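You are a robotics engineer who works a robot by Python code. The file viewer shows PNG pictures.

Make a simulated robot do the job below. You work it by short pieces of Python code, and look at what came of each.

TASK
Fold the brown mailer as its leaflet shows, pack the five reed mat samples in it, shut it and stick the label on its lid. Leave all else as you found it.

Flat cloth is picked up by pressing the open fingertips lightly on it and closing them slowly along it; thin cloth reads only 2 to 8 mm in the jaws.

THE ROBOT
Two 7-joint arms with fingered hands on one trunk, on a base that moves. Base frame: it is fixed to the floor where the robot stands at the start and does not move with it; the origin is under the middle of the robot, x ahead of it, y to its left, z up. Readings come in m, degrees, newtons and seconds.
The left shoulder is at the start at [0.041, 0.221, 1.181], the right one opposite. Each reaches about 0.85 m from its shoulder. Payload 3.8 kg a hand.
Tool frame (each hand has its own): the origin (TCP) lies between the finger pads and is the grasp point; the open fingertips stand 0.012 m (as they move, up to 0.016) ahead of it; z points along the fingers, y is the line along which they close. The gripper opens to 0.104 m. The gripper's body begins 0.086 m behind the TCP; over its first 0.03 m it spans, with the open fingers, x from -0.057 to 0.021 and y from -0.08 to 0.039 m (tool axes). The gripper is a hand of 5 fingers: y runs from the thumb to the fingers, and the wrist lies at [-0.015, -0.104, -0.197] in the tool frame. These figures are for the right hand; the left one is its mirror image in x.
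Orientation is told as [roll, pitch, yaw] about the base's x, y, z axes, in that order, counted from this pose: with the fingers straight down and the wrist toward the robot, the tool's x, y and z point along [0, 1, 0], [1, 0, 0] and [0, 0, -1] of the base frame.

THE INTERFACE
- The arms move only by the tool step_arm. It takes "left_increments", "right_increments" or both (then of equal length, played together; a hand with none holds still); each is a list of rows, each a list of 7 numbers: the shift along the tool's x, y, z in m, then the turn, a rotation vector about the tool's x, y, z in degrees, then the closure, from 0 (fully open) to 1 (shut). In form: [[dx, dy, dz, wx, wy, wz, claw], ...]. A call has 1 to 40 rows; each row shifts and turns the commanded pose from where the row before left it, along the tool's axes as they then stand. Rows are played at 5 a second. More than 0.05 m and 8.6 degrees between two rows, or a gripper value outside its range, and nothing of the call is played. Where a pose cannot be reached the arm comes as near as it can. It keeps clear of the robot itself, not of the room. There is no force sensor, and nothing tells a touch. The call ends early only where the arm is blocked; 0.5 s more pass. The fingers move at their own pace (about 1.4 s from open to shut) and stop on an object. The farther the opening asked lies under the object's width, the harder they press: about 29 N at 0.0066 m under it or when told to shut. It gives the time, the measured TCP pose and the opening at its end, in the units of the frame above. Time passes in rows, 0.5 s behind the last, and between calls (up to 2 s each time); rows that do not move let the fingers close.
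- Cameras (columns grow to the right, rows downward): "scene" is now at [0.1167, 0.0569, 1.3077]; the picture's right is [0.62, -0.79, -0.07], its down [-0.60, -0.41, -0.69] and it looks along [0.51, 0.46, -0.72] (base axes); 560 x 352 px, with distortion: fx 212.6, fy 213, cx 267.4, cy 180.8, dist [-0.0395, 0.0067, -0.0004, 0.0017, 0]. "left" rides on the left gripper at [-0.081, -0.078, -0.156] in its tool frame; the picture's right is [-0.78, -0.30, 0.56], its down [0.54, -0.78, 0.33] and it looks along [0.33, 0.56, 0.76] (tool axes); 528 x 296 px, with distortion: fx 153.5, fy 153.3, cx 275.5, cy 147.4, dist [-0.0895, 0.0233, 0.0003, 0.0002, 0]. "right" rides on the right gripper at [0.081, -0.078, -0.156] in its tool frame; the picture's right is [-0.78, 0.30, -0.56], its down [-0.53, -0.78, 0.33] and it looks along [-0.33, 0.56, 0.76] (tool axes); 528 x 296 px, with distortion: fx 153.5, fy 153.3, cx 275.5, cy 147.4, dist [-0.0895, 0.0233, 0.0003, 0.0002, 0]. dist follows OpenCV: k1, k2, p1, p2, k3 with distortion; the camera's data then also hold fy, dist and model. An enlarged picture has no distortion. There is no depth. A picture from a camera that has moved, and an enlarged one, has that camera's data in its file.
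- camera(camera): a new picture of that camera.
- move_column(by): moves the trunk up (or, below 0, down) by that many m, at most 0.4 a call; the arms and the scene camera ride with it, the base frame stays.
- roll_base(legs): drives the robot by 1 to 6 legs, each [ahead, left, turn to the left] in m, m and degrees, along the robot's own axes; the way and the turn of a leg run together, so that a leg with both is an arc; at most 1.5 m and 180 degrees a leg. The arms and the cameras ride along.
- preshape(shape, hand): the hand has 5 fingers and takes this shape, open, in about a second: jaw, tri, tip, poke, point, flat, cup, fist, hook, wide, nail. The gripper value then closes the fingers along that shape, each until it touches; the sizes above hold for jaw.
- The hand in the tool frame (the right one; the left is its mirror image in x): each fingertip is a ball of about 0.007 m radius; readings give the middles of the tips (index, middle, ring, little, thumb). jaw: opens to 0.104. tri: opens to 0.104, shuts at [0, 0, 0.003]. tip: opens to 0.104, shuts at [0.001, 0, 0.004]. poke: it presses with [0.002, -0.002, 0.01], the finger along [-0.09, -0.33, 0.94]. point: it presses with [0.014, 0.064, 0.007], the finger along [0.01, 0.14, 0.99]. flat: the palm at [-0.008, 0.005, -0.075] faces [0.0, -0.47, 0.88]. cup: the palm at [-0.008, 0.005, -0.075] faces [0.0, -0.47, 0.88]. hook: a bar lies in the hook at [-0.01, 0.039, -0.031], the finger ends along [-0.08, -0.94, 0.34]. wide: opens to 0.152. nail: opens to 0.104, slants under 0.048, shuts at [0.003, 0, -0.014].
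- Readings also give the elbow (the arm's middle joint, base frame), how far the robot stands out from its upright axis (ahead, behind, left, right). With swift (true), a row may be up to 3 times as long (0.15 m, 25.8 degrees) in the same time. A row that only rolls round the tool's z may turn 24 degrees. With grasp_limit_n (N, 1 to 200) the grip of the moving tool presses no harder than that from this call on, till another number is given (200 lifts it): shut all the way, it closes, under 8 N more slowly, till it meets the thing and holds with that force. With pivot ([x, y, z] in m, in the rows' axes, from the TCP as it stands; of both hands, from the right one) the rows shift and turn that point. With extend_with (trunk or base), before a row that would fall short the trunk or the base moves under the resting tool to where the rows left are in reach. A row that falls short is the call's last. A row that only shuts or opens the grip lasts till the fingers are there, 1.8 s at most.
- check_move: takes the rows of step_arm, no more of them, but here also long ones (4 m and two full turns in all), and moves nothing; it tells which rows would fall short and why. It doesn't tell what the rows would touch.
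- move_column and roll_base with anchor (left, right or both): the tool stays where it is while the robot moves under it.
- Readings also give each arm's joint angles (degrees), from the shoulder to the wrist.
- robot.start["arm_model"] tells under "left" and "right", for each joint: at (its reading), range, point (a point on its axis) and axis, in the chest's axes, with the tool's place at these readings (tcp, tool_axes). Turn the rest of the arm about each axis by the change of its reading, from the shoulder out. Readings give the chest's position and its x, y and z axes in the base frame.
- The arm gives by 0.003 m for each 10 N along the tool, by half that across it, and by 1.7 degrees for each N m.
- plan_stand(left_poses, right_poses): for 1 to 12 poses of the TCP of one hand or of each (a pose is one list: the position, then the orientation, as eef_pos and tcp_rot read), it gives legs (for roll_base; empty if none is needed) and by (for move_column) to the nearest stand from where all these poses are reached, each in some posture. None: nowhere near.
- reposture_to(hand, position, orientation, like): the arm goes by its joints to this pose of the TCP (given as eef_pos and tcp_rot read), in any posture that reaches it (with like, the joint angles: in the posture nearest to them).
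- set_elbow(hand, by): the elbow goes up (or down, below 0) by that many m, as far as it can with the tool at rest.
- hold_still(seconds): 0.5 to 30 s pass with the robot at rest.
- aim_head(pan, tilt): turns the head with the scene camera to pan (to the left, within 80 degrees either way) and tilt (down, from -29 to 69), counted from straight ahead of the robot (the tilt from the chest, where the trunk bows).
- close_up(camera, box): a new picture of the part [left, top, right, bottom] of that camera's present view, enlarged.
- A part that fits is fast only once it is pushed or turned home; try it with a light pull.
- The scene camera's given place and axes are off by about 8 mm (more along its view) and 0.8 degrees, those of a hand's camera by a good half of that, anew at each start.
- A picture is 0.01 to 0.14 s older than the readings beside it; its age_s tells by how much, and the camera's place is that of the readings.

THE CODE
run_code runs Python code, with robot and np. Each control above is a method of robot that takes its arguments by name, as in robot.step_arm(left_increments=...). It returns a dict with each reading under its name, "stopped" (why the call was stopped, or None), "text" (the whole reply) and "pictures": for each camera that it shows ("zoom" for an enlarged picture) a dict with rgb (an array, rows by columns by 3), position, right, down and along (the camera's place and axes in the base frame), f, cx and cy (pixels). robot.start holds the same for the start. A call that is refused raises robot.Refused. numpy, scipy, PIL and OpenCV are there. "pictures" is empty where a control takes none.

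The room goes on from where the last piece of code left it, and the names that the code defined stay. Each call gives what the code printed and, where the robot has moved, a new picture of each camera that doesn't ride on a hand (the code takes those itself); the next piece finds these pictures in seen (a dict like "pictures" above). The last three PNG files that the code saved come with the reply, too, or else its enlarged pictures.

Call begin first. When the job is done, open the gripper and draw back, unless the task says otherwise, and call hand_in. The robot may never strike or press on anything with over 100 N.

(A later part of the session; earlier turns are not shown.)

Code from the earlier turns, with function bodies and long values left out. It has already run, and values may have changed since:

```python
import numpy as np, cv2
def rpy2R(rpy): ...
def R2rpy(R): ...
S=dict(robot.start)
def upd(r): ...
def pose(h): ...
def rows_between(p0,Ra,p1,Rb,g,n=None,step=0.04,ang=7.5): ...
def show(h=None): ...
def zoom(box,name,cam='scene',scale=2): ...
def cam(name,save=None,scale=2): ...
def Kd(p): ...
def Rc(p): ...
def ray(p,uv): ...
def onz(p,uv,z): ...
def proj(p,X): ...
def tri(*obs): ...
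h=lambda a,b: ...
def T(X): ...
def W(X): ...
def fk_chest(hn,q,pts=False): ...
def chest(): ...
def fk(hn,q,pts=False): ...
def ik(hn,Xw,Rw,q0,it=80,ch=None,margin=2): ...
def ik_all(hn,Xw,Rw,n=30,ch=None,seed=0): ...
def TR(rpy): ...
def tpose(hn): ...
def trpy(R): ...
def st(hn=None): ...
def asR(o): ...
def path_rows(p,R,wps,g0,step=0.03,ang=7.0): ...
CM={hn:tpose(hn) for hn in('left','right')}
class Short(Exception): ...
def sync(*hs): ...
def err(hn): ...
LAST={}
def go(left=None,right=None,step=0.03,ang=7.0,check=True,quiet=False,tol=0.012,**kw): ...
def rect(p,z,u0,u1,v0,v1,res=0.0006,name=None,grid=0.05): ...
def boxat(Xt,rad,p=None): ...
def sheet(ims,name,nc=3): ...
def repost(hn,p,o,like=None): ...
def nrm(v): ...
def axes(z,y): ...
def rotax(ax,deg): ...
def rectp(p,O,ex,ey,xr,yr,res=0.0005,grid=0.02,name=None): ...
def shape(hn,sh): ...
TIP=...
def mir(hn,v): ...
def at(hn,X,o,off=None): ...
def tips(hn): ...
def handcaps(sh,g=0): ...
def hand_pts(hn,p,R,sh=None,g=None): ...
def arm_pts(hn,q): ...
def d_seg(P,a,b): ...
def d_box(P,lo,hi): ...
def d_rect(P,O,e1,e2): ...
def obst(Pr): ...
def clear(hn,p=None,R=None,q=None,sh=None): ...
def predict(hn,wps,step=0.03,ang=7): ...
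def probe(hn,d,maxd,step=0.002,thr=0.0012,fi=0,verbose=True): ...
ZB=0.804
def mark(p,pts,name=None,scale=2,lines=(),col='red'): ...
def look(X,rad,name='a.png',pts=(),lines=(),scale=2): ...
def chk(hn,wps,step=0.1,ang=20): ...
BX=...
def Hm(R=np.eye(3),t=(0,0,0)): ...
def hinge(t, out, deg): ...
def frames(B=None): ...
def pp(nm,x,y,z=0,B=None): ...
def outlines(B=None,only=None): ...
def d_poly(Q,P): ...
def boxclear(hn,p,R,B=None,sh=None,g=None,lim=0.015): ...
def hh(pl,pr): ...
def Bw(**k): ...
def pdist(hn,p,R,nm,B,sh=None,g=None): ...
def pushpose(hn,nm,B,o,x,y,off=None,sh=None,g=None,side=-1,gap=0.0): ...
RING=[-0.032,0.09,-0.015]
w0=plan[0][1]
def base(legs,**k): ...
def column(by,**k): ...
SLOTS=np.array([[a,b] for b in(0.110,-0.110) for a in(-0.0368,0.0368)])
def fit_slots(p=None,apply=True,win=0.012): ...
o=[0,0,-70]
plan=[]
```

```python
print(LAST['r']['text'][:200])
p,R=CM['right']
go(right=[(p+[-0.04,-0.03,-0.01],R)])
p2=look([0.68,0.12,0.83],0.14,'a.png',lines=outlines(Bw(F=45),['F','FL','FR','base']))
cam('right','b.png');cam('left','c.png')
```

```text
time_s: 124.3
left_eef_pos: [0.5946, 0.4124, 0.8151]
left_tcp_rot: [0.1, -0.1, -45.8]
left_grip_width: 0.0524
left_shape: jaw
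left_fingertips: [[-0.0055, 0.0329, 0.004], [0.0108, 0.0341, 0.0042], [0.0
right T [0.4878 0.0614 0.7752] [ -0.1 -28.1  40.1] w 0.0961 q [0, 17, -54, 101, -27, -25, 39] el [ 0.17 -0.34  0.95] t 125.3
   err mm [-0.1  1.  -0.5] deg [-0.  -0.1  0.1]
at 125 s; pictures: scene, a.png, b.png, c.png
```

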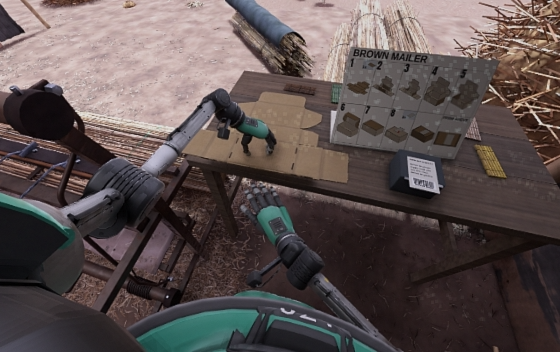

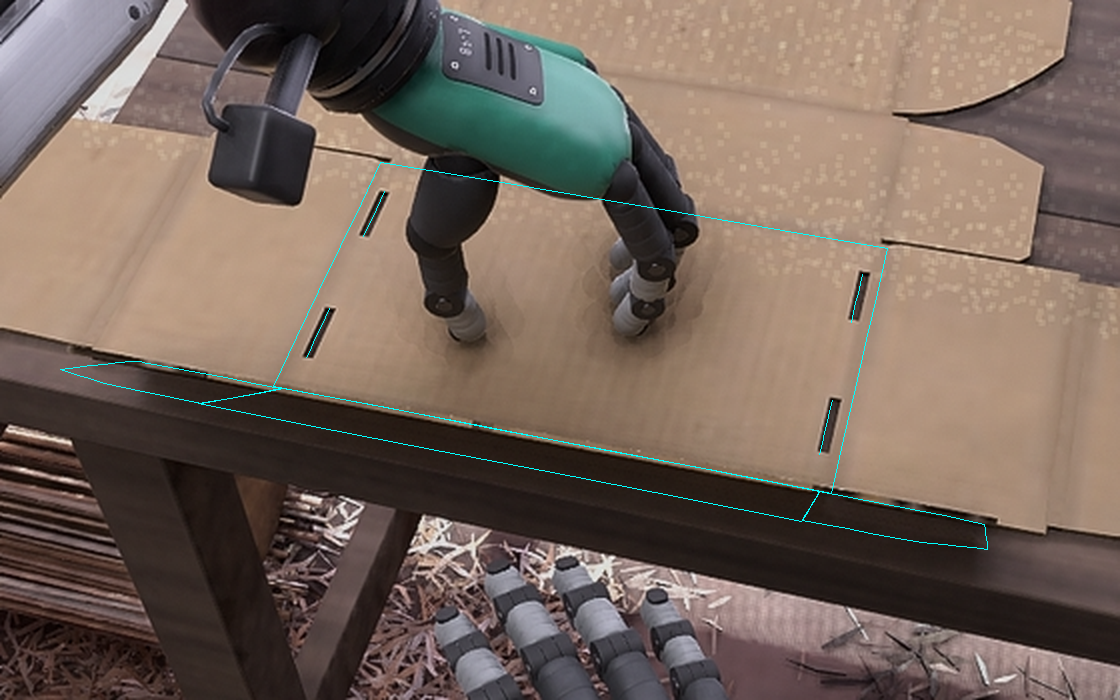

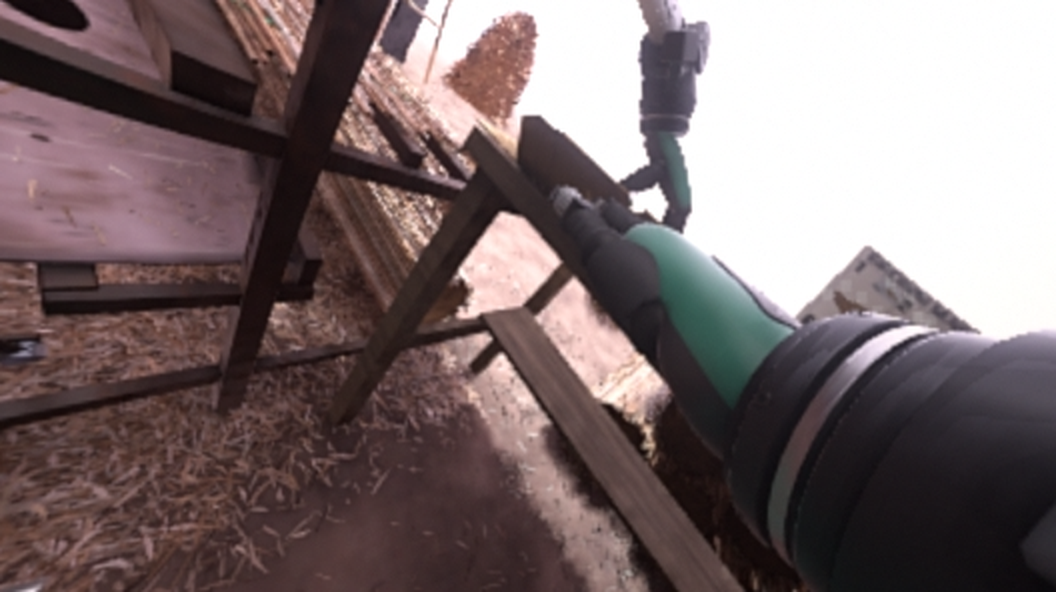

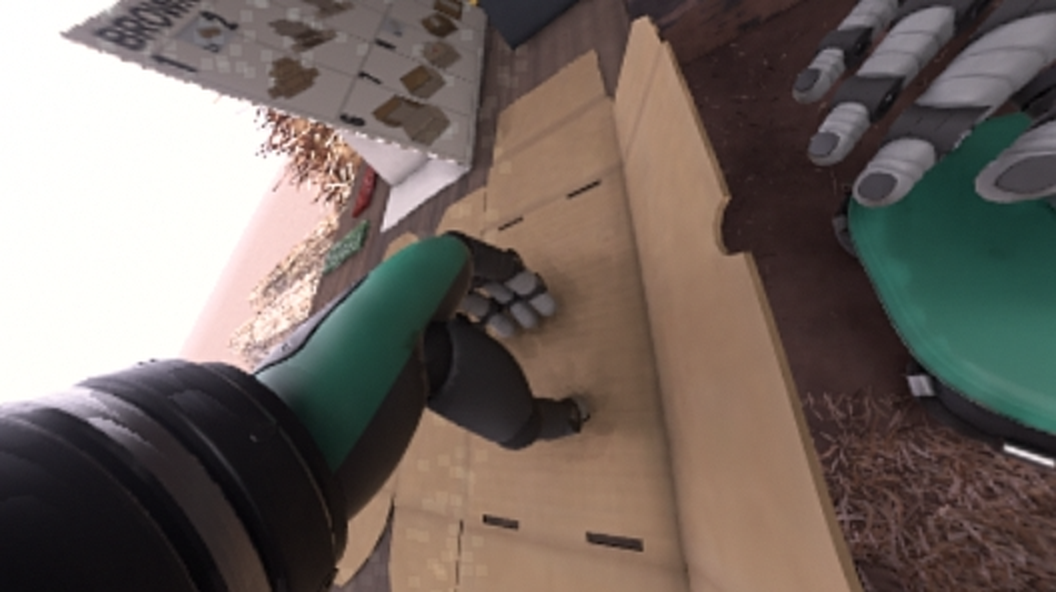

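```python
BX['F']=53
pl=cam('left'); mark(pl,[],'a.png',2,outlines())
go(left=[([0.72,0.135,0.95],None)],right=[([0.48,-0.02,0.90],[0,-20,40]),([0.55,-0.12,1.0],[0,0,60])])
go(left=[([0.76,0.16,1.0],[0,0,-10])])
base([[0,-0.08,0],[0.14,0,0]]); st()
print(clear('left')[2],clear('right')[2])
shape('right','poke'); shape('left','hook'); print(S['left_fingertips'])
upd(robot.aim_head(pan=22,tilt=50))
```

```text
left T [0.7215 0.1345 0.9489] [ -0.2   0.1 -70.1] w 0.052 q [50, 24, -23, 68, 66, -86, -56] el [0.38 0.28 1.08] t 128.5
   err mm [ 1.5 -0.5 -1.1] deg [ 0.   0.2 -0.1]
right T [ 0.5495 -0.1182  0.9991] [ 0.2  0.2 59.9] w 0.0961 q [44, 46, -45, 122, 66, -73, -1] el [ 0.32 -0.47  1.09] t 128.5
   err mm [-0.5  1.8 -0.9] deg [-0.1  0.3 -0.1]
left T [0.7606 0.16   0.9998] [-0.3  0.  -9.9] w 0.052 q [46, 24, -22, 85, 31, -82, 9] el [0.37 0.28 1.07] t 131.4
   err mm [ 0.6 -0.  -0.2] deg [-0.3  0.1  0.1]
base None [ 0.282 -0.131  0.   ] 0.0
left T [0.8993 0.0803 1.0011] [-0.3 -0.1 -9.8] w 0.052 q [46, 24, -22, 85, 31, -82, 9] el [0.51 0.2  1.07] t 134.1
right T [ 0.6902 -0.2003  0.9995] [ 0.1  0.1 59.9] w 0.0961 q [44, 47, -45, 122, 66, -73, -1] el [ 0.47 -0.55  1.1 ] t 134.1
{'roller': np.float64(0.166), 'post': np.float64(0.17), 'frame': np.float64(0.364), 'leaflet': np.float64(0.144), 'disp': np.float64(0.382), 'table': np.float64(0.186)} {'roller': np.float64(0.591), 'post': np.float64(0.583), 'frame': np.float64(0.626), 'leaflet': np.float64(0.142), 'disp': np.float64(0.179), 'table': np.float64(0.203)}
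[[-0.0082, 0.0343, -0.0153], [0.0106, 0.0387, -0.008], [0.0273, 0.0335, -0.0149], [0.0469, 0.0242, -0.0291], [-0.0487, 0.0499, -0.0426]]
at 138 s; pictures: scene, a.png
```

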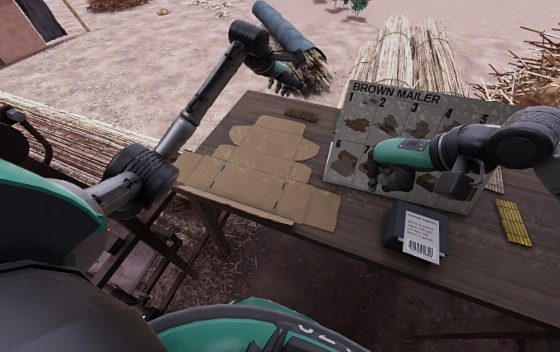

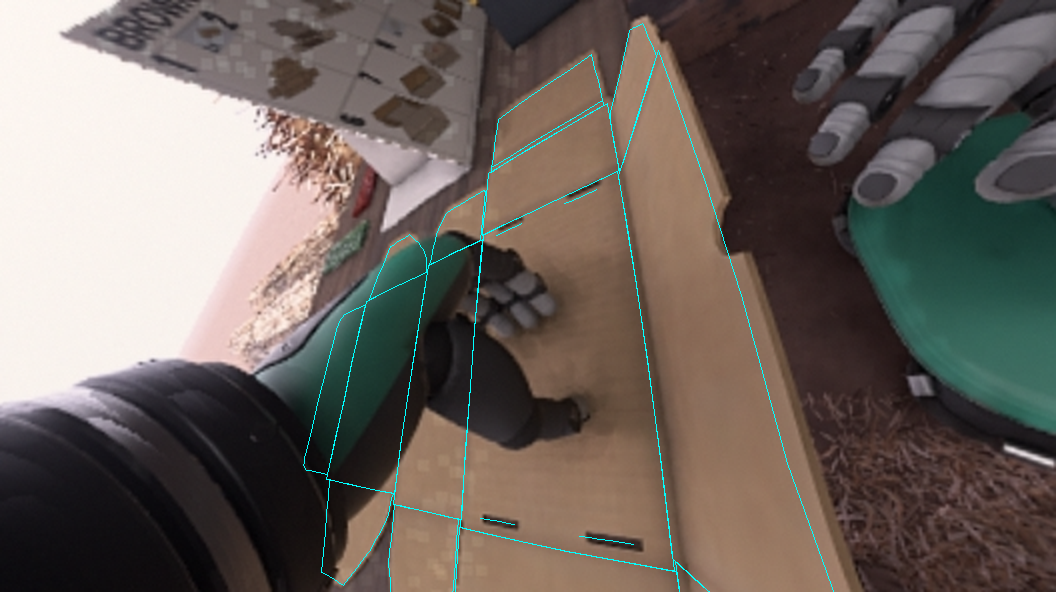

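```python
fit_slots()
p=look([0.72,0.12,0.83],0.15,'a.png',lines=outlines())
o=[0,0,60]
pr=[]
for th in(53,40,25,10):
    w=pushpose('right','F',Bw(F=th),o,0.066,0.035,side=1); pr.append(w); print(th,(w[0]+w[1]@TIP['poke']).round(3),boxclear('right',*w,Bw(F=th)))
wr=[(pr[0][0]+[0.01,0,0.07],o)]+pr
print(chk('right',wr));predict('right',wr)
wl=[([1.05,0.14,1.0],[0,0,0]),([1.06,0.14,0.88],[0,0,0])]
print(chk('left',wl));predict('left',wl)
```

```text
slots 4 u,v,yaw [0.726  0.1236] 1.01 res mm 0.5
53 [0.625 0.087 0.863] {'F': (0, (5, 4, 3))}
40 [0.613 0.087 0.854] {'F': (0, (5, 4, 3))}
25 [0.601 0.086 0.84 ] {'F': (0, (5, 4, 3))}
10 [0.594 0.086 0.823] {'F': (0, (5, 4, 3))}
every row is in reach
right q [ 40.   3. -79.  93.  22. -62.  24.] emax 0.0000 elbow [ 0.49 -0.34  1.01] {'roller': 0.351, 'post': 0.327, 'frame': 0.356, 'leaflet': 0.167, 'disp': 0.129, 'table': 0.035}
left hand would fall short: row 2, 3, 4 (row 2: the arm is stretched; short by 0.026 m and 2.0 degrees; the last pose is in reach with the trunk moved by -0.25 m; with extend_with the robot looks for a place from which the rows are in reach)
left q [  78.   17. -103.   23.   97.  -33.    9.] emax 0.0671 elbow [0.58 0.15 1.16] {'roller': 0.173, 'post': 0.175, 'frame': 0.323, 'leaflet': 0.121, 'disp': 0.389, 'table': 0.066}
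at 138 s; pictures: scene, a.png
```

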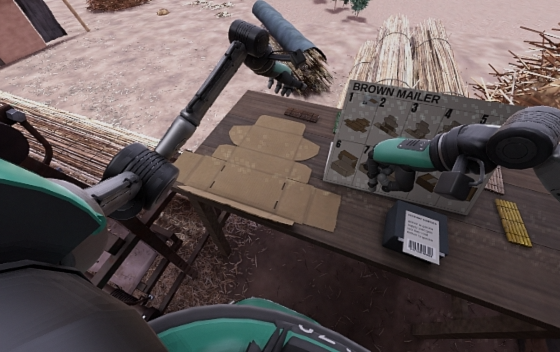

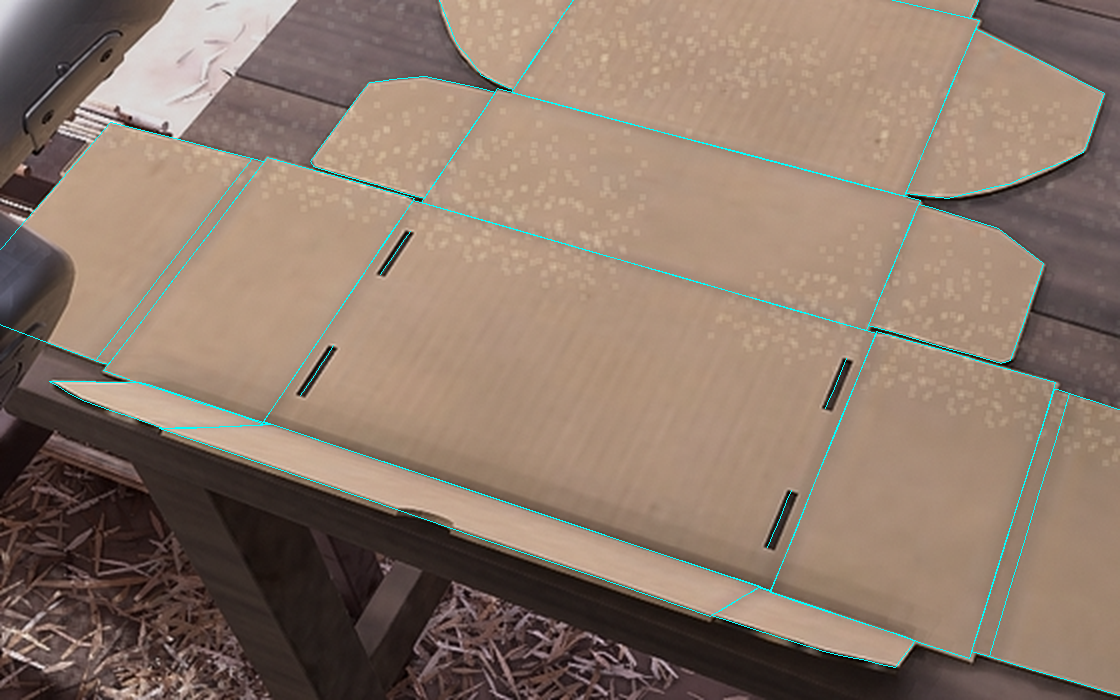

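```python
go(left=[([0.92,0.14,1.10],[0,0,0])])
go(right=wr[:1]); go(right=[(pr[0][0]+[0.003,0,0.008],o)],step=0.02)
go(right=pr[:3],step=0.006)
p=look([0.82,0.12,0.86],0.22,'a.png',lines=outlines(Bw(),['base']))
```

```text
left T [0.9207 0.139  1.0981] [-0.   0.3 -0.1] w 0.0399 q [60, 25, -19, 78, 29, -91, 12] el [0.55 0.2  1.12] t 139.6
   err mm [ 0.7 -1.  -1.9] deg [ 0.   0.3 -0.1]
right T [0.6343 0.0837 0.9355] [ 0.2  0.2 59.9] w 0.0002 q [49, 0, -70, 97, 33, -74, 20] el [ 0.52 -0.33  1.05] t 142.6
   err mm [-0.5  1.1 -0.8] deg [-0.1  0.3 -0.1]
right T [0.6275 0.0826 0.8741] [ 0.1  0.2 59.8] w 0.0002 q [44, 1, -74, 93, 28, -67, 20] el [ 0.5  -0.33  1.03] t 143.9
   err mm [-0.2 -0.  -0.2] deg [-0.1  0.2 -0.2]
right T [0.6004 0.0833 0.844 ] [ 0.1  0.1 59.8] w 0.0002 q [41, 3, -77, 94, 24, -64, 23] el [ 0.49 -0.34  1.02] t 146.1
   err mm [0.1 1.1 0.6] deg [-0.   0.1 -0.2]
at 146 s; pictures: scene, a.png
```

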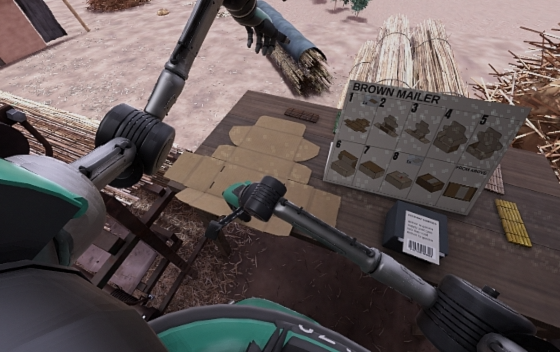

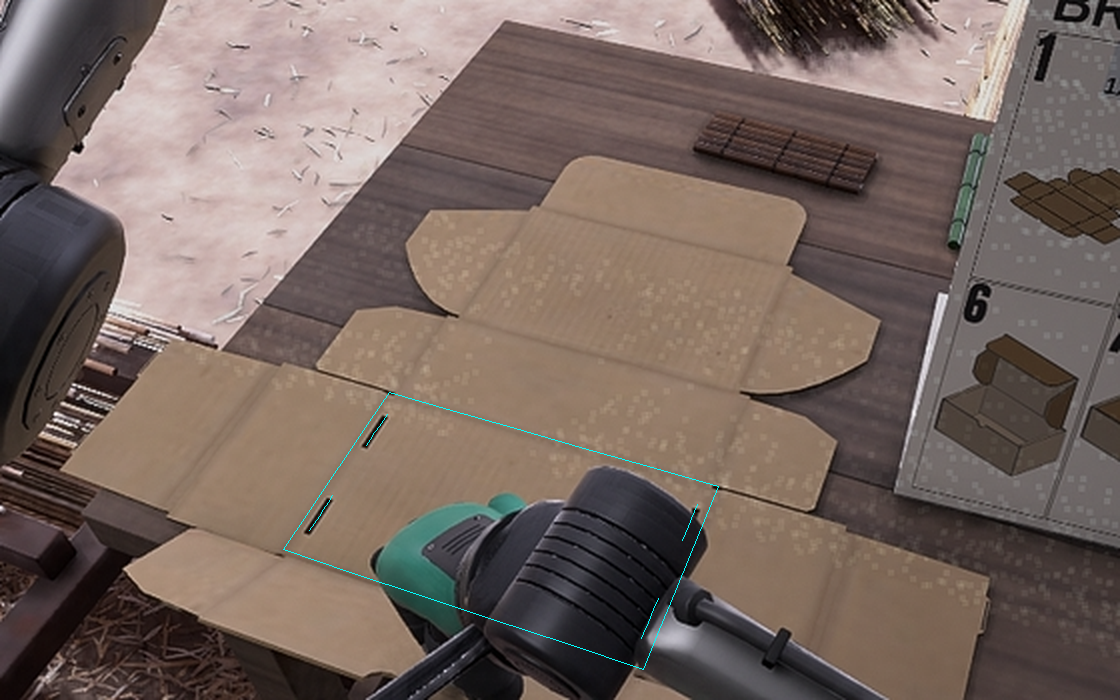

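```python
print(S['right_fingertips'][0])
go(right=pr[1::-1],step=0.01); go(right=[(pr[0][0]+[0.01,0,0.07],o),([0.60,-0.08,0.98],o)])
print(S['right_fingertips'][0])
p=look([0.70,0.12,0.83],0.14,'a.png',lines=outlines(Bw(),['base','F','FL','FR']))
```

```text
[0.0016, 0.002, 0.004]
right T [0.6247 0.0831 0.8665] [ 0.1  0.1 59.8] w 0.0002 q [44, 2, -75, 92, 28, -66, 21] el [ 0.5  -0.33  1.03] t 147.4
   err mm [-0.1  0.5  0.2] deg [-0.   0.1 -0.2]
right T [ 0.5994 -0.0798  0.98  ] [ 0.1  0.  60. ] w 0.0002 q [44, 30, -60, 130, 43, -81, 20] el [ 0.49 -0.47  1.05] t 149.8
   err mm [-0.6  0.2  0. ] deg [0.1 0.1 0. ]
[0.0027, 0.0005, 0.003]
at 150 s; pictures: scene, a.png
```

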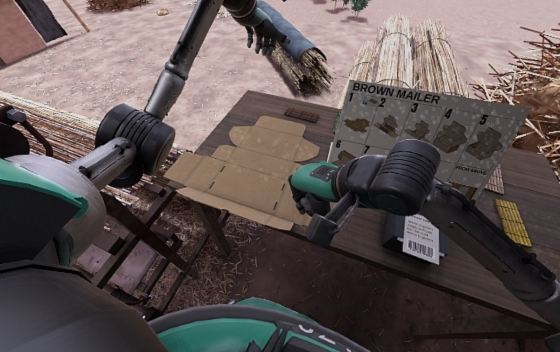

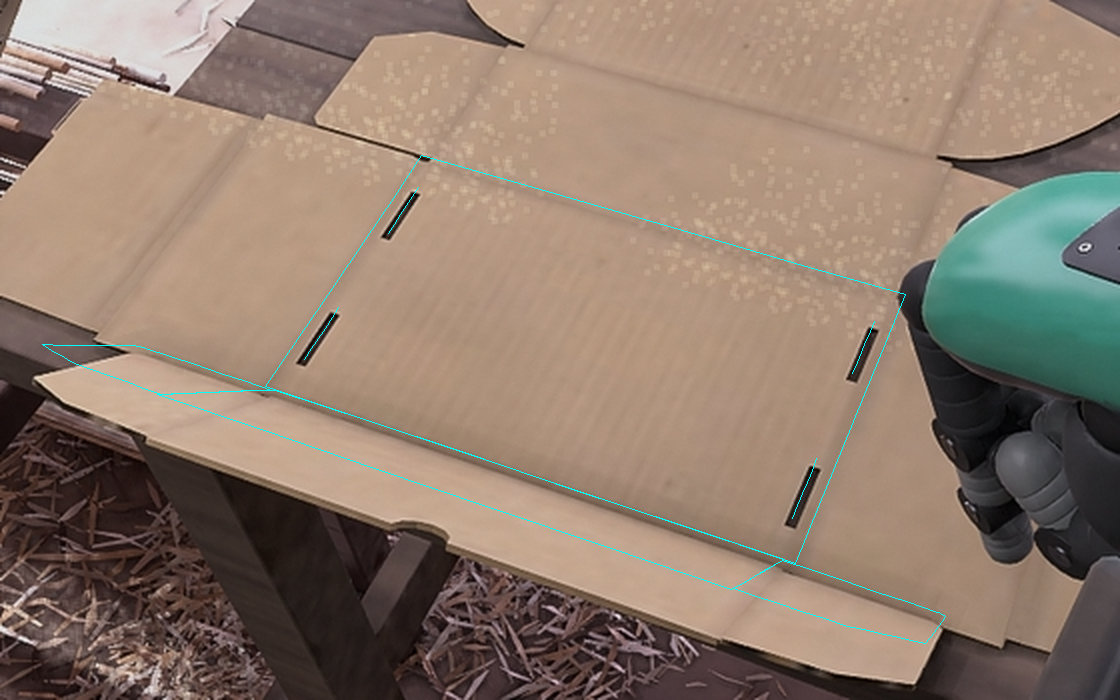

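```python
BX['F']=43
go(right=[([0.68,-0.10,1.05],[0,0,80])])
c=T(cam('scene')['position']);print(c)
P=np.array([0.68,-0.10,1.15])
xd=nrm(c-P); y=nrm(np.cross(np.cross(xd,[0,1,0]),xd)); z=np.cross(xd,y)
Rs=np.array([xd,y,z]).T
go(right=[(P,Rs)])
shape('right','nail'); ims=[]
for g in(0.3,0.55,0.75,1.0):
    go(right=[(None,None,g,1)],quiet=True); print(g,S['right_grip_width'],S['right_fingertips'][0],S['right_fingertips'][4])
    pp_,RR=tpose('right')
    p=zoom(boxat(pp_+RR@[0,0,-0.02],0.045),None)
    ims.append(rectp(p,pp_,-RR[:,1],RR[:,2],(-0.07,0.07),(-0.06,0.02),res=0.0002,grid=0.01))
sheet(ims,'a.png',2)
```

```text
right T [ 0.6805 -0.0985  1.0497] [ 0.2  0.3 80.3] w 0.0002 q [57, 27, -50, 111, 73, -83, -12] el [ 0.54 -0.46  1.1 ] t 151.0
   err mm [ 0.5  1.5 -0.3] deg [-0.3  0.2  0.3]
[ 0.3801 -0.0987  1.3614]
right T [ 0.6807 -0.0997  1.1496] [35.2 -0.1 89.8] w 0.0002 q [71, 13, -44, 77, 105, -104, -12] el [ 0.58 -0.39  1.15] t 152.6
   err mm [ 0.7  0.3 -0.4] deg [ 0.2  0.  -0. ]
0.3 0.0726 [0.0004, 0.0431, 0.0037] [-0.0003, -0.0436, 0.0034]
0.55 0.0476 [0.001, 0.0311, -0.0147] [0.0013, -0.032, -0.0146]
0.75 0.0261 [0.0018, 0.02, -0.013] [0.0012, -0.021, -0.0153]
1.0 0.0 [0.0046, 0.0047, -0.0127] [0.0037, -0.0062, -0.0149]
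at 160 s; pictures: scene, a.png
```

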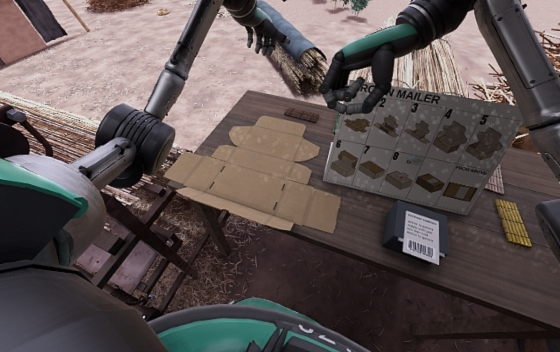

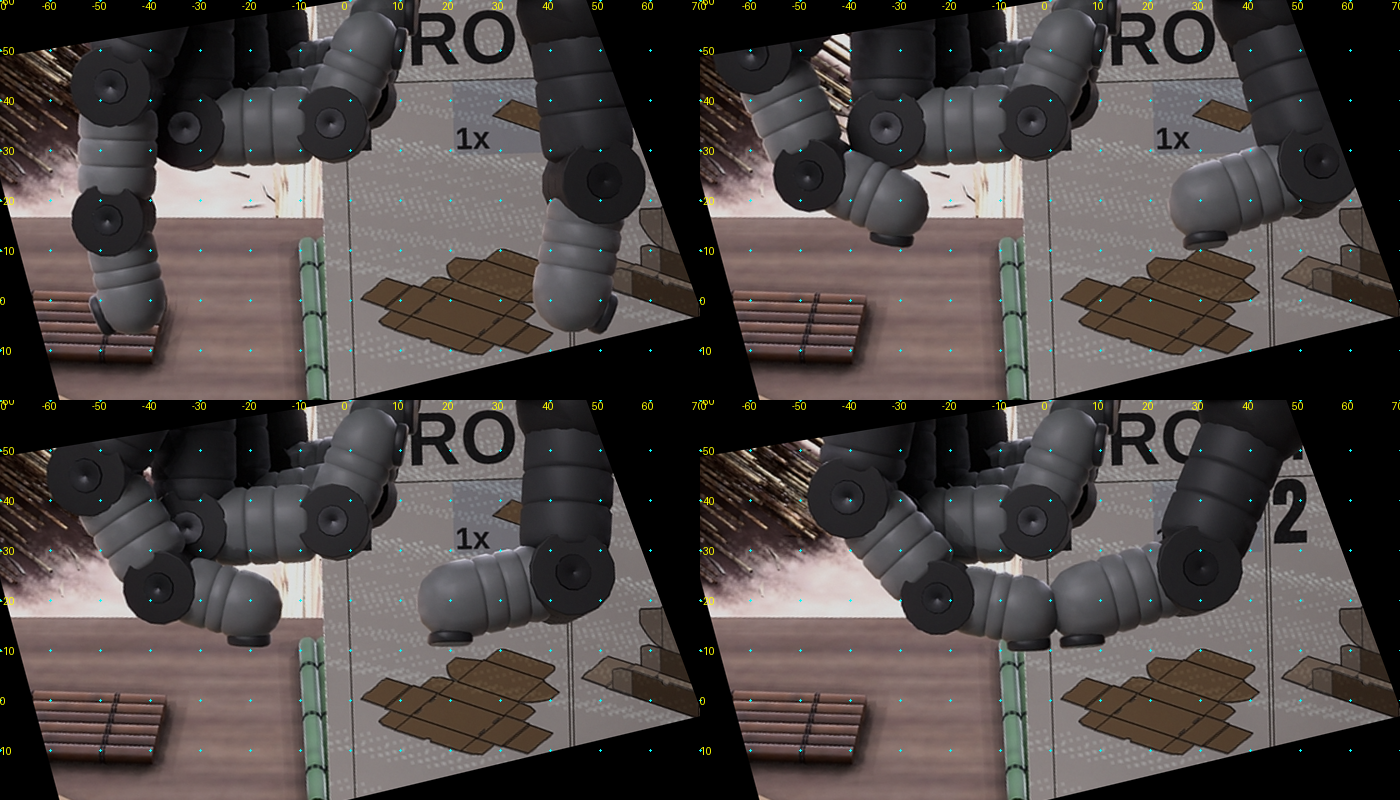

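```python
go(right=[([0.70,-0.06,1.0],[0,0,60])],left=[([0.92,0.18,1.04],[0,0,0])])
shape('right','jaw'); go(right=[(None,None,0.5,1)],quiet=True)
column(-0.06,anchor='both'); st()
base([[0.03,0.05,0],[0,0,-18]],anchor='both'); st(); sync()
print(S['stands out'],clear('left')[2],clear('right')[2])
upd(robot.aim_head(pan=32,tilt=42))
wl=[([1.075,0.19,0.95],[0,0,0]),([1.075,0.19,0.802],[0,0,0])]
print(chk('left',wl));predict('left',wl)
wr=[([0.76,0.04,0.90],[0,0,60]),([0.76,0.04,0.811],[0,0,60])]
print(chk('right',wr));predict('right',wr)
```

```text
left T [0.9216 0.1789 1.0381] [-0.   0.3 -0.1] w 0.0399 q [53, 28, -17, 77, 31, -83, 8] el [0.52 0.22 1.1 ] t 161.5
   err mm [ 1.6 -1.1 -1.9] deg [ 0.   0.3 -0.1]
right T [ 0.7    -0.0597  0.9996] [ 0.  0. 60.] w 0.0 q [58, 24, -62, 110, 55, -74, 12] el [ 0.54 -0.45  1.09] t 161.5
   err mm [ 0.   0.3 -0.4] deg [0. 0. 0.]
col None [ 0.281 -0.13   1.185] [-0.256, 0.2]
left T [0.9221 0.1808 1.039 ] [-0.   0.2 -0.1] w 0.0399 q [60, 30, -16, 80, 32, -91, 9] el [0.55 0.23 1.05] t 165.4
right T [ 0.6998 -0.0585  1.0002] [ 0.   0.  60.1] w 0.0528 q [66, 22, -57, 113, 59, -82, 16] el [ 0.57 -0.44  1.05] t 165.4
base None [ 0.31  -0.081  0.   ] -18.3
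left T [0.9235 0.1774 1.037 ] [-0.2  0.2 -0.4] w 0.0399 q [32, 45, 10, 108, 37, -101, 19] el [0.59 0.28 1.01] t 169.9
right T [ 0.6995 -0.0609  0.9991] [-0.   0.3 59.5] w 0.0528 q [67, 12, -61, 110, 63, -82, 6] el [ 0.52 -0.42  1.05] t 169.9
[0.576, 0.346, 0.509, 0.322] {'roller': np.float64(0.12), 'post': np.float64(0.097), 'frame': np.float64(0.274), 'leaflet': np.float64(0.217), 'disp': np.float64(0.471), 'table': np.float64(0.142)} {'roller': np.float64(0.505), 'post': np.float64(0.494), 'frame': np.float64(0.541), 'leaflet': np.float64(0.144), 'disp': np.float64(0.136), 'table': np.float64(0.184)}
every row is in reach
left q [ 47.  32.  -8.  49.  27. -55.   3.] emax 0.0000 elbow [0.64 0.21 1.01] {'roller': 0.128, 'post': 0.106, 'frame': 0.245, 'leaflet': 0.173, 'disp': 0.426, 'table': -0.012}
every row is in reach
right q [ 57.  -6. -76.  74.  51. -57.  -5.] emax 0.0000 elbow [ 0.52 -0.32  1.01] {'roller': 0.43, 'post': 0.422, 'frame': 0.376, 'leaflet': 0.113, 'disp': 0.082, 'table': -0.004}
at 171 s; pictures: scene
```

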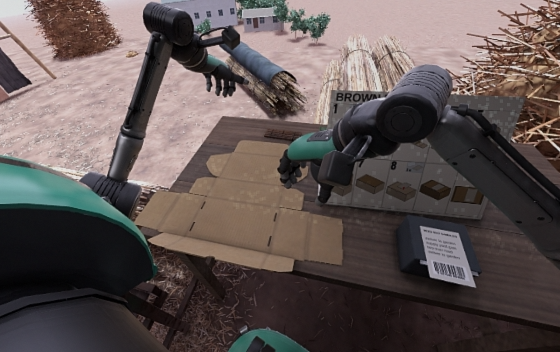

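```python
fit_slots()
go(right=wr[:1],left=[([1.07,0.18,0.90],[0,0,0])])
go(right=[([0.76,0.04,0.822],None)],left=[([1.07,0.18,0.815],None)],step=0.02)
go(right=wr[1:],step=0.004)
print(pp('Tk',0.078,0.06))
probe('left',[0,0,-1],0.018,fi=1,thr=0.001)
p=look([1.09,0.18,0.82],0.06,'a.png',pts=tips('left'),lines=outlines(Bw(),['Tk']))
cam('left','b.png')
```

```text
slots 4 u,v,yaw [0.722  0.1225] 0.83 res mm 0.6
left T [1.0695 0.181  0.8999] [ 0.1  0.1 -0.3] w 0.0399 q [49, 36, -6, 64, 27, -71, 7] el [0.64 0.22 1.02] t 173.1
   err mm [-0.5  1.  -0.1] deg [ 0.1  0.1 -0.3]
right T [0.7612 0.0407 0.9014] [-0.3  0.1 60. ] w 0.0524 q [70, -5, -77, 81, 59, -63, 2] el [ 0.54 -0.33  1.06] t 173.1
   err mm [1.2 0.7 1.4] deg [-0.2 -0.2  0. ]
left T [1.0707 0.1807 0.8171] [ 0.2  0.  -0.2] w 0.0399 q [45, 33, -7, 55, 26, -59, 5] el [0.63 0.21 1.01] t 174.7
   err mm [0.7 0.7 2.1] deg [ 0.2 -0.  -0.2]
right T [0.7605 0.0402 0.8224] [-0.3  0.1 60. ] w 0.0524 q [69, -5, -88, 75, 61, -50, 2] el [ 0.54 -0.33  1.05] t 174.7
   err mm [0.5 0.2 0.4] deg [-0.2 -0.2  0. ]
right T [0.7625 0.0408 0.8154] [-0.2 -0.3 60.1] w 0.0522 q [68, -5, -88, 74, 61, -49, 2] el [ 0.54 -0.33  1.05] t 175.6
   err mm [2.5 0.8 4.4] deg [ 0.2 -0.3  0.1]
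[1.0881 0.1878 0.804 ]
1 [1.1066 0.1904 0.8237] lag -1.7 [ 0.0117  0.0368 -0.0098]
2 [1.1068 0.1915 0.8212] lag -2.2 [ 0.0117  0.0368 -0.0098]
3 [1.1066 0.1913 0.8217] lag 0.3 [ 0.0117  0.0368 -0.0098]
4 [1.1044 0.1925 0.8182] lag -1.2 [ 0.0117  0.0368 -0.0098]
5 [1.1062 0.191  0.8151] lag -2.3 [ 0.0117  0.0368 -0.0098]
6 [1.1059 0.1921 0.815 ] lag -0.4 [ 0.0117  0.0368 -0.0098]
7 [1.1062 0.1917 0.8113] lag -2.1 [ 0.0117  0.0368 -0.0098]
8 [1.1061 0.1919 0.8086] lag -2.8 [ 0.0117  0.0368 -0.0098]
9 [1.1052 0.1929 0.8081] lag -1.3 [ 0.0117  0.0368 -0.0098]
at 181 s; pictures: scene, a.png, b.png
```

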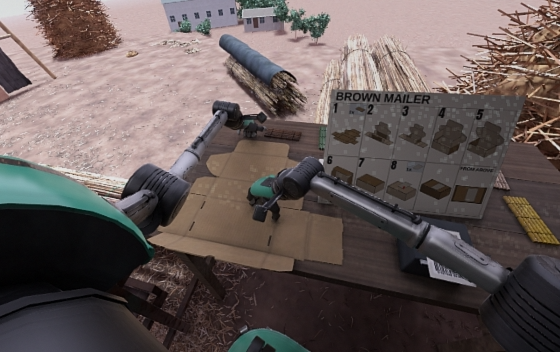

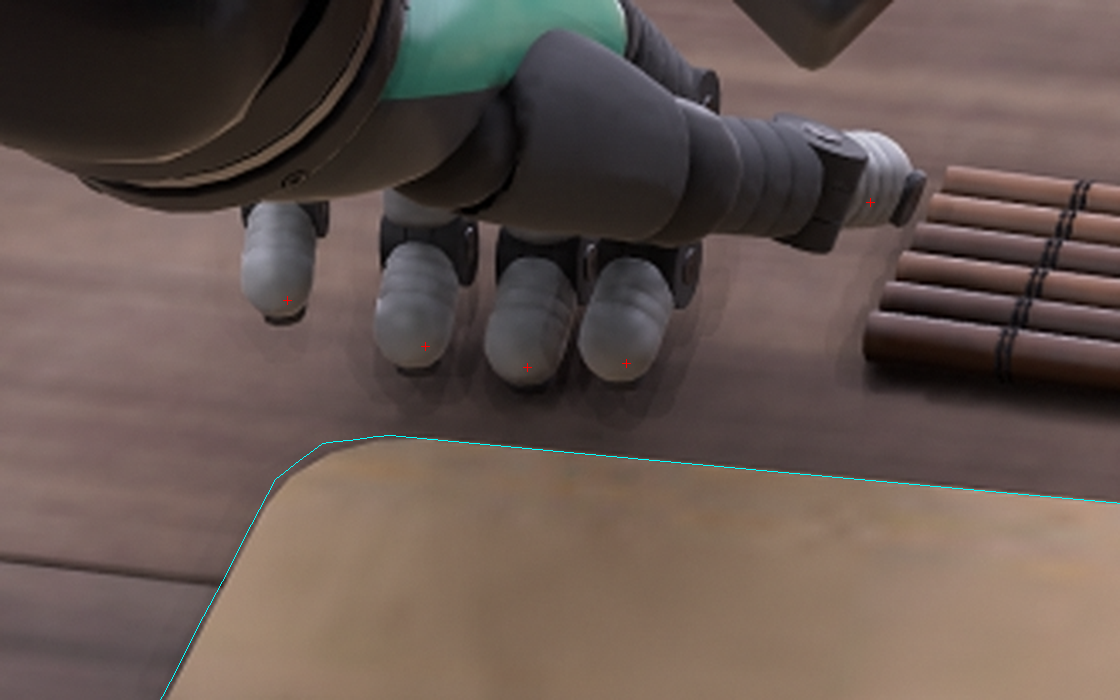

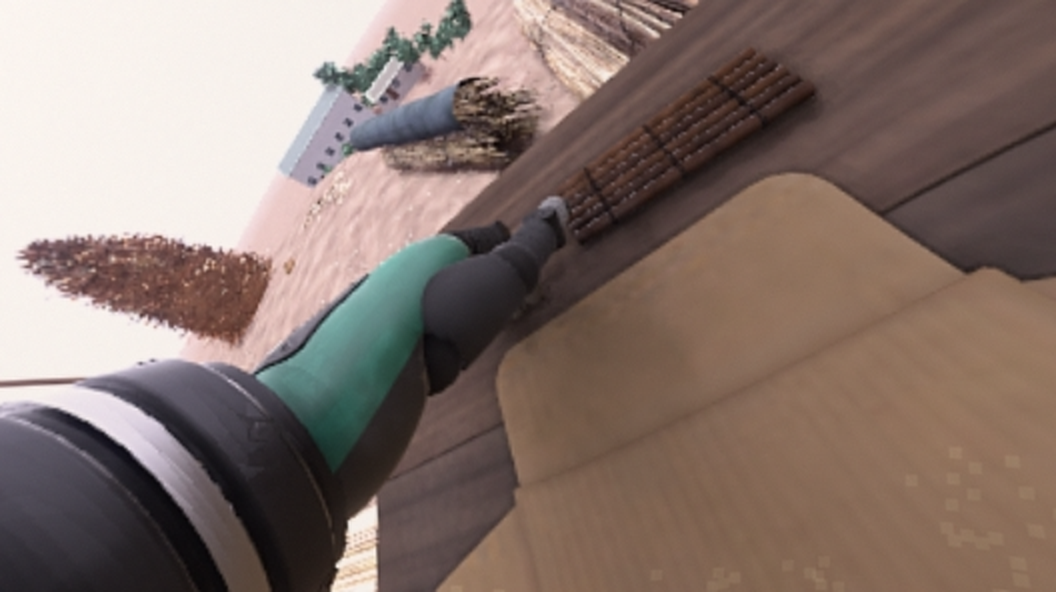

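```python
probe('left',[0,0,-1],0.004,fi=1,thr=0.01)
probe('left',[-1,0,0],0.021,step=0.003,fi=1,thr=0.004)
p=look([1.08,0.18,0.82],0.06,'a.png',pts=tips('left'),lines=outlines(Bw(),['Tk']))
```

```text
1 [1.107  0.1931 0.8064] lag 0.3 [ 0.0117  0.0368 -0.0098]
2 [1.107  0.1911 0.8075] lag 3.4 [ 0.0105  0.0373 -0.0114]
1 [1.1058 0.1903 0.8074] lag 1.8 [ 0.0108  0.0373 -0.0108]
2 [1.1024 0.1916 0.8075] lag 1.4 [ 0.0111  0.0368 -0.01  ]
3 [1.0979 0.1913 0.8064] lag -0.1 [ 0.0112  0.0354 -0.0096]
4 [1.0962 0.1913 0.8064] lag 1.2 [ 0.0102  0.0361 -0.0097]
5 [1.093  0.19   0.8081] lag 1.1 [ 0.0107  0.0364 -0.0122]
6 [1.0908 0.1922 0.8071] lag 1.8 [ 0.0107  0.0383 -0.0102]
7 [1.0871 0.1911 0.807 ] lag 1.2 [ 0.0099  0.0385 -0.0101]
at 187 s; pictures: scene, a.png
```

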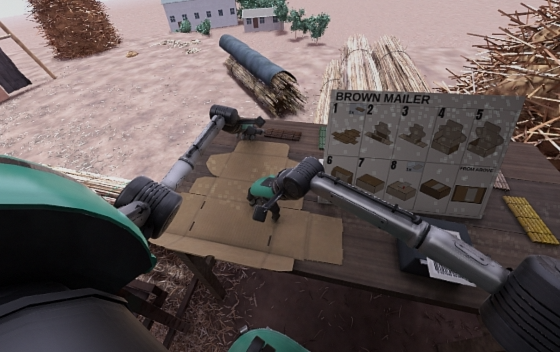

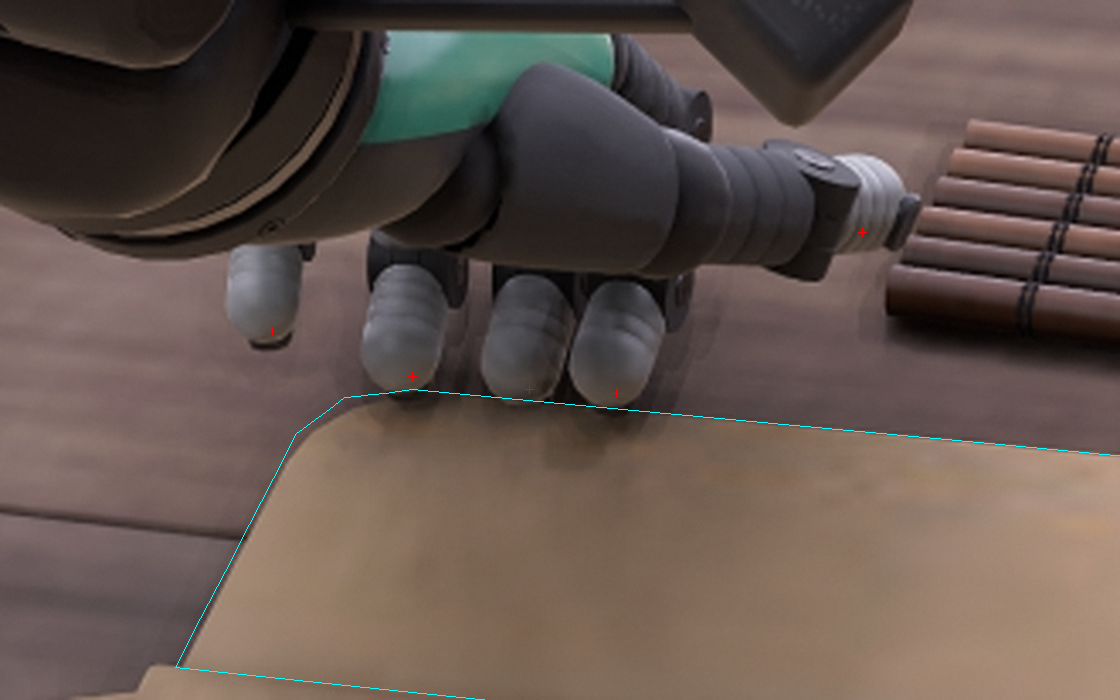

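```python
probe('left',[-1,0,0],0.009,step=0.003,fi=1,thr=0.004)
p=look([1.07,0.18,0.82],0.06,'a.png',pts=tips('left'),lines=outlines(Bw(),['Tk']))
```

```text
1 [1.0831 0.1913 0.807 ] lag -1.0 [ 0.0106  0.0373 -0.0099]
2 [1.0803 0.1912 0.8069] lag -0.9 [ 0.0109  0.0365 -0.0102]
3 [1.078  0.1905 0.8091] lag -0.2 [ 0.009   0.0362 -0.0104]
at 189 s; pictures: scene, a.png
```

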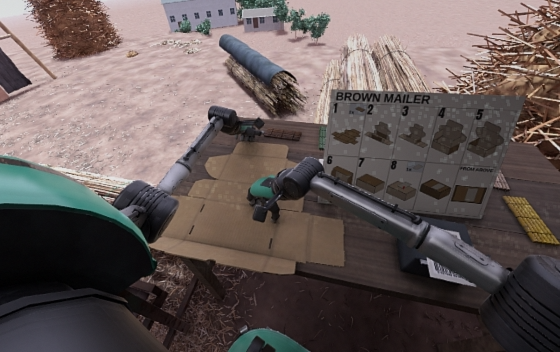

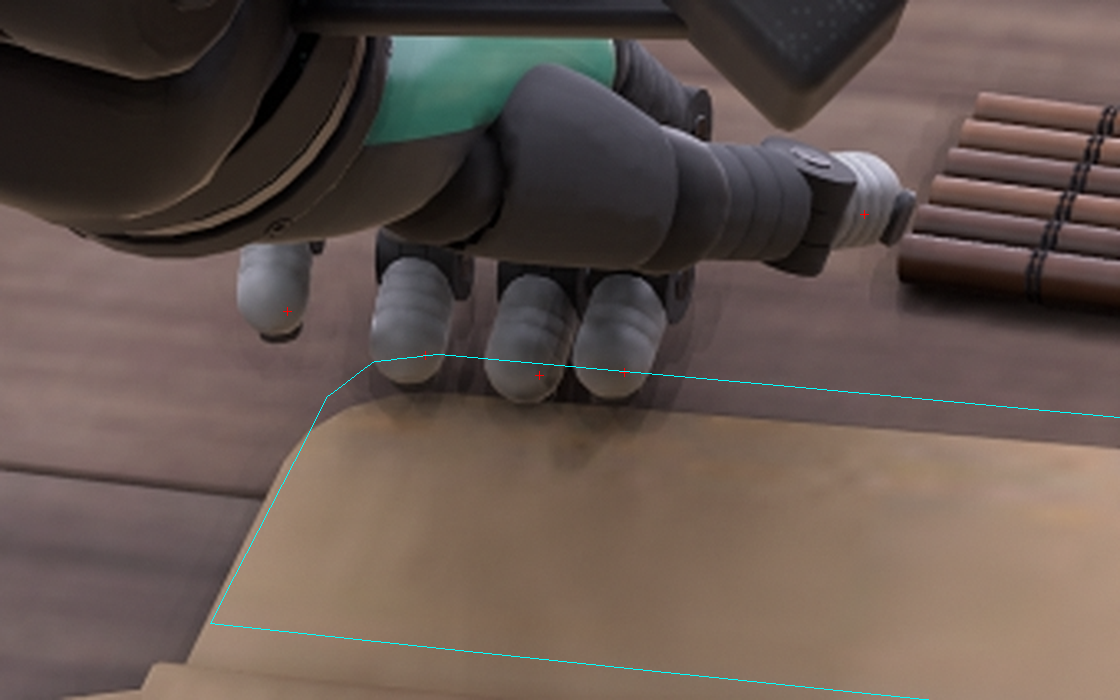

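```python
go(left=[([1.06,0.18,0.84],[0,0,0])],step=0.02)
shape('left','nail'); go(left=[([1.058,0.185,0.83],[0,3,0],0.0),(None,None,0.55,1)]); print(S['left_fingertips'])
go(left=[([1.058,0.185,0.803],None)],step=0.01)
probe('left',[0,0,-1],0.012,fi=0,thr=0.002)
print(tips('left'))
p=look([1.06,0.18,0.82],0.06,'a.png',pts=tips('left'))
cam('left','b.png')
```

```text
left T [1.0596 0.1798 0.8418] [ 0.3 -0.2 -0.1] w 0.0399 q [43, 34, -5, 62, 26, -64, 7] el [0.63 0.22 1.  ] t 190.4
   err mm [-0.4 -0.2  1.8] deg [ 0.3 -0.2 -0.1]
left T [1.0576 0.1865 0.8314] [-0.   2.9 -0.2] w 0.0478 q [45, 34, -6, 58, 27, -65, 6] el [0.63 0.22 1.01] t 193.3
   err mm [-0.4  1.5  1.4] deg [-0.  -0.1 -0.2]
[[-0.001, 0.0299, -0.0144], [0.0095, -0.0038, -0.0466], [0.0249, -0.0062, -0.0547], [0.0366, -0.0084, -0.0604], [0.0007, -0.0304, -0.014]]
left T [1.0567 0.1862 0.8041] [-0.   2.9 -0.2] w 0.0479 q [45, 33, -6, 55, 27, -61, 5] el [0.63 0.21 1.  ] t 194.4
   err mm [-1.3  1.2  1.1] deg [-0.  -0.1 -0.2]
1 [1.0879 0.1848 0.8155] lag 0.5 [-0.001   0.0299 -0.0144]
2 [1.0882 0.1851 0.8131] lag 0.1 [-0.001   0.0299 -0.0144]
3 [1.0883 0.1841 0.8113] lag 0.3 [-0.001   0.0299 -0.0144]
4 [1.0872 0.1838 0.8089] lag -0.1 [-0.001   0.0299 -0.0144]
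5 [1.0876 0.1838 0.8084] lag 1.4 [-0.001   0.0299 -0.0144]
6 [1.0873 0.1834 0.8072] lag 2.2 [-0.001   0.0299 -0.0144]
[[1.0873 0.1834 0.8072]
 [1.0568 0.1925 0.8422]
 [1.0534 0.2095 0.8492]
 [1.0515 0.2212 0.855 ]
 [1.0263 0.1844 0.8118]]
at 198 s; pictures: scene, a.png, b.png
```

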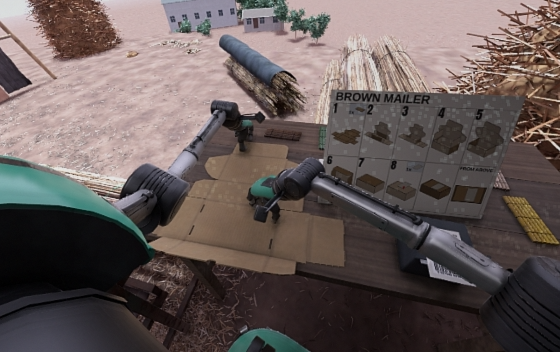

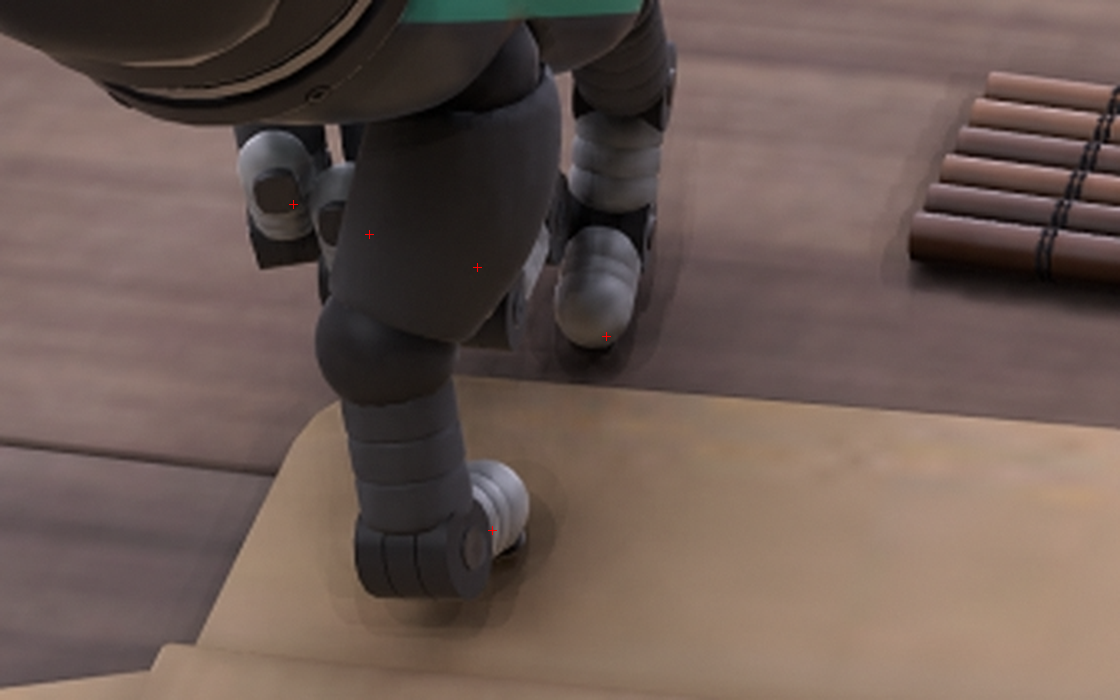

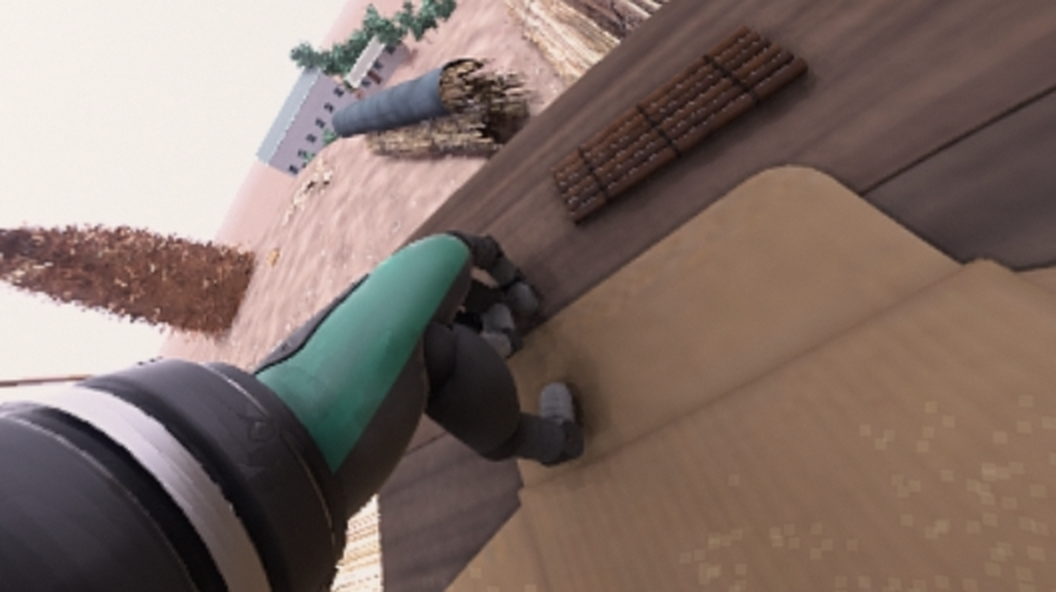

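```python
for g in(0.65,0.75,0.85,0.95):
    go(left=[(None,None,g,1)],quiet=True,check=False,grasp_limit_n=8); print(g,S['left_grip_width'],tips('left')[[0,4]].round(4).tolist())
p=look([1.06,0.18,0.82],0.06,'a.png',pts=tips('left'))
cam('left','b.png')
```

```text
0.65 0.0364 [[1.0829, 0.1847, 0.8068], [1.0331, 0.184, 0.8097]]
0.75 0.0221 [[1.0781, 0.1836, 0.8065], [1.043, 0.1855, 0.8104]]
0.85 0.0169 [[1.0745, 0.1832, 0.8079], [1.0489, 0.1823, 0.8114]]
0.95 0.0053 [[1.0696, 0.1825, 0.8078], [1.0528, 0.1821, 0.8101]]
at 203 s; pictures: scene, a.png, b.png
```

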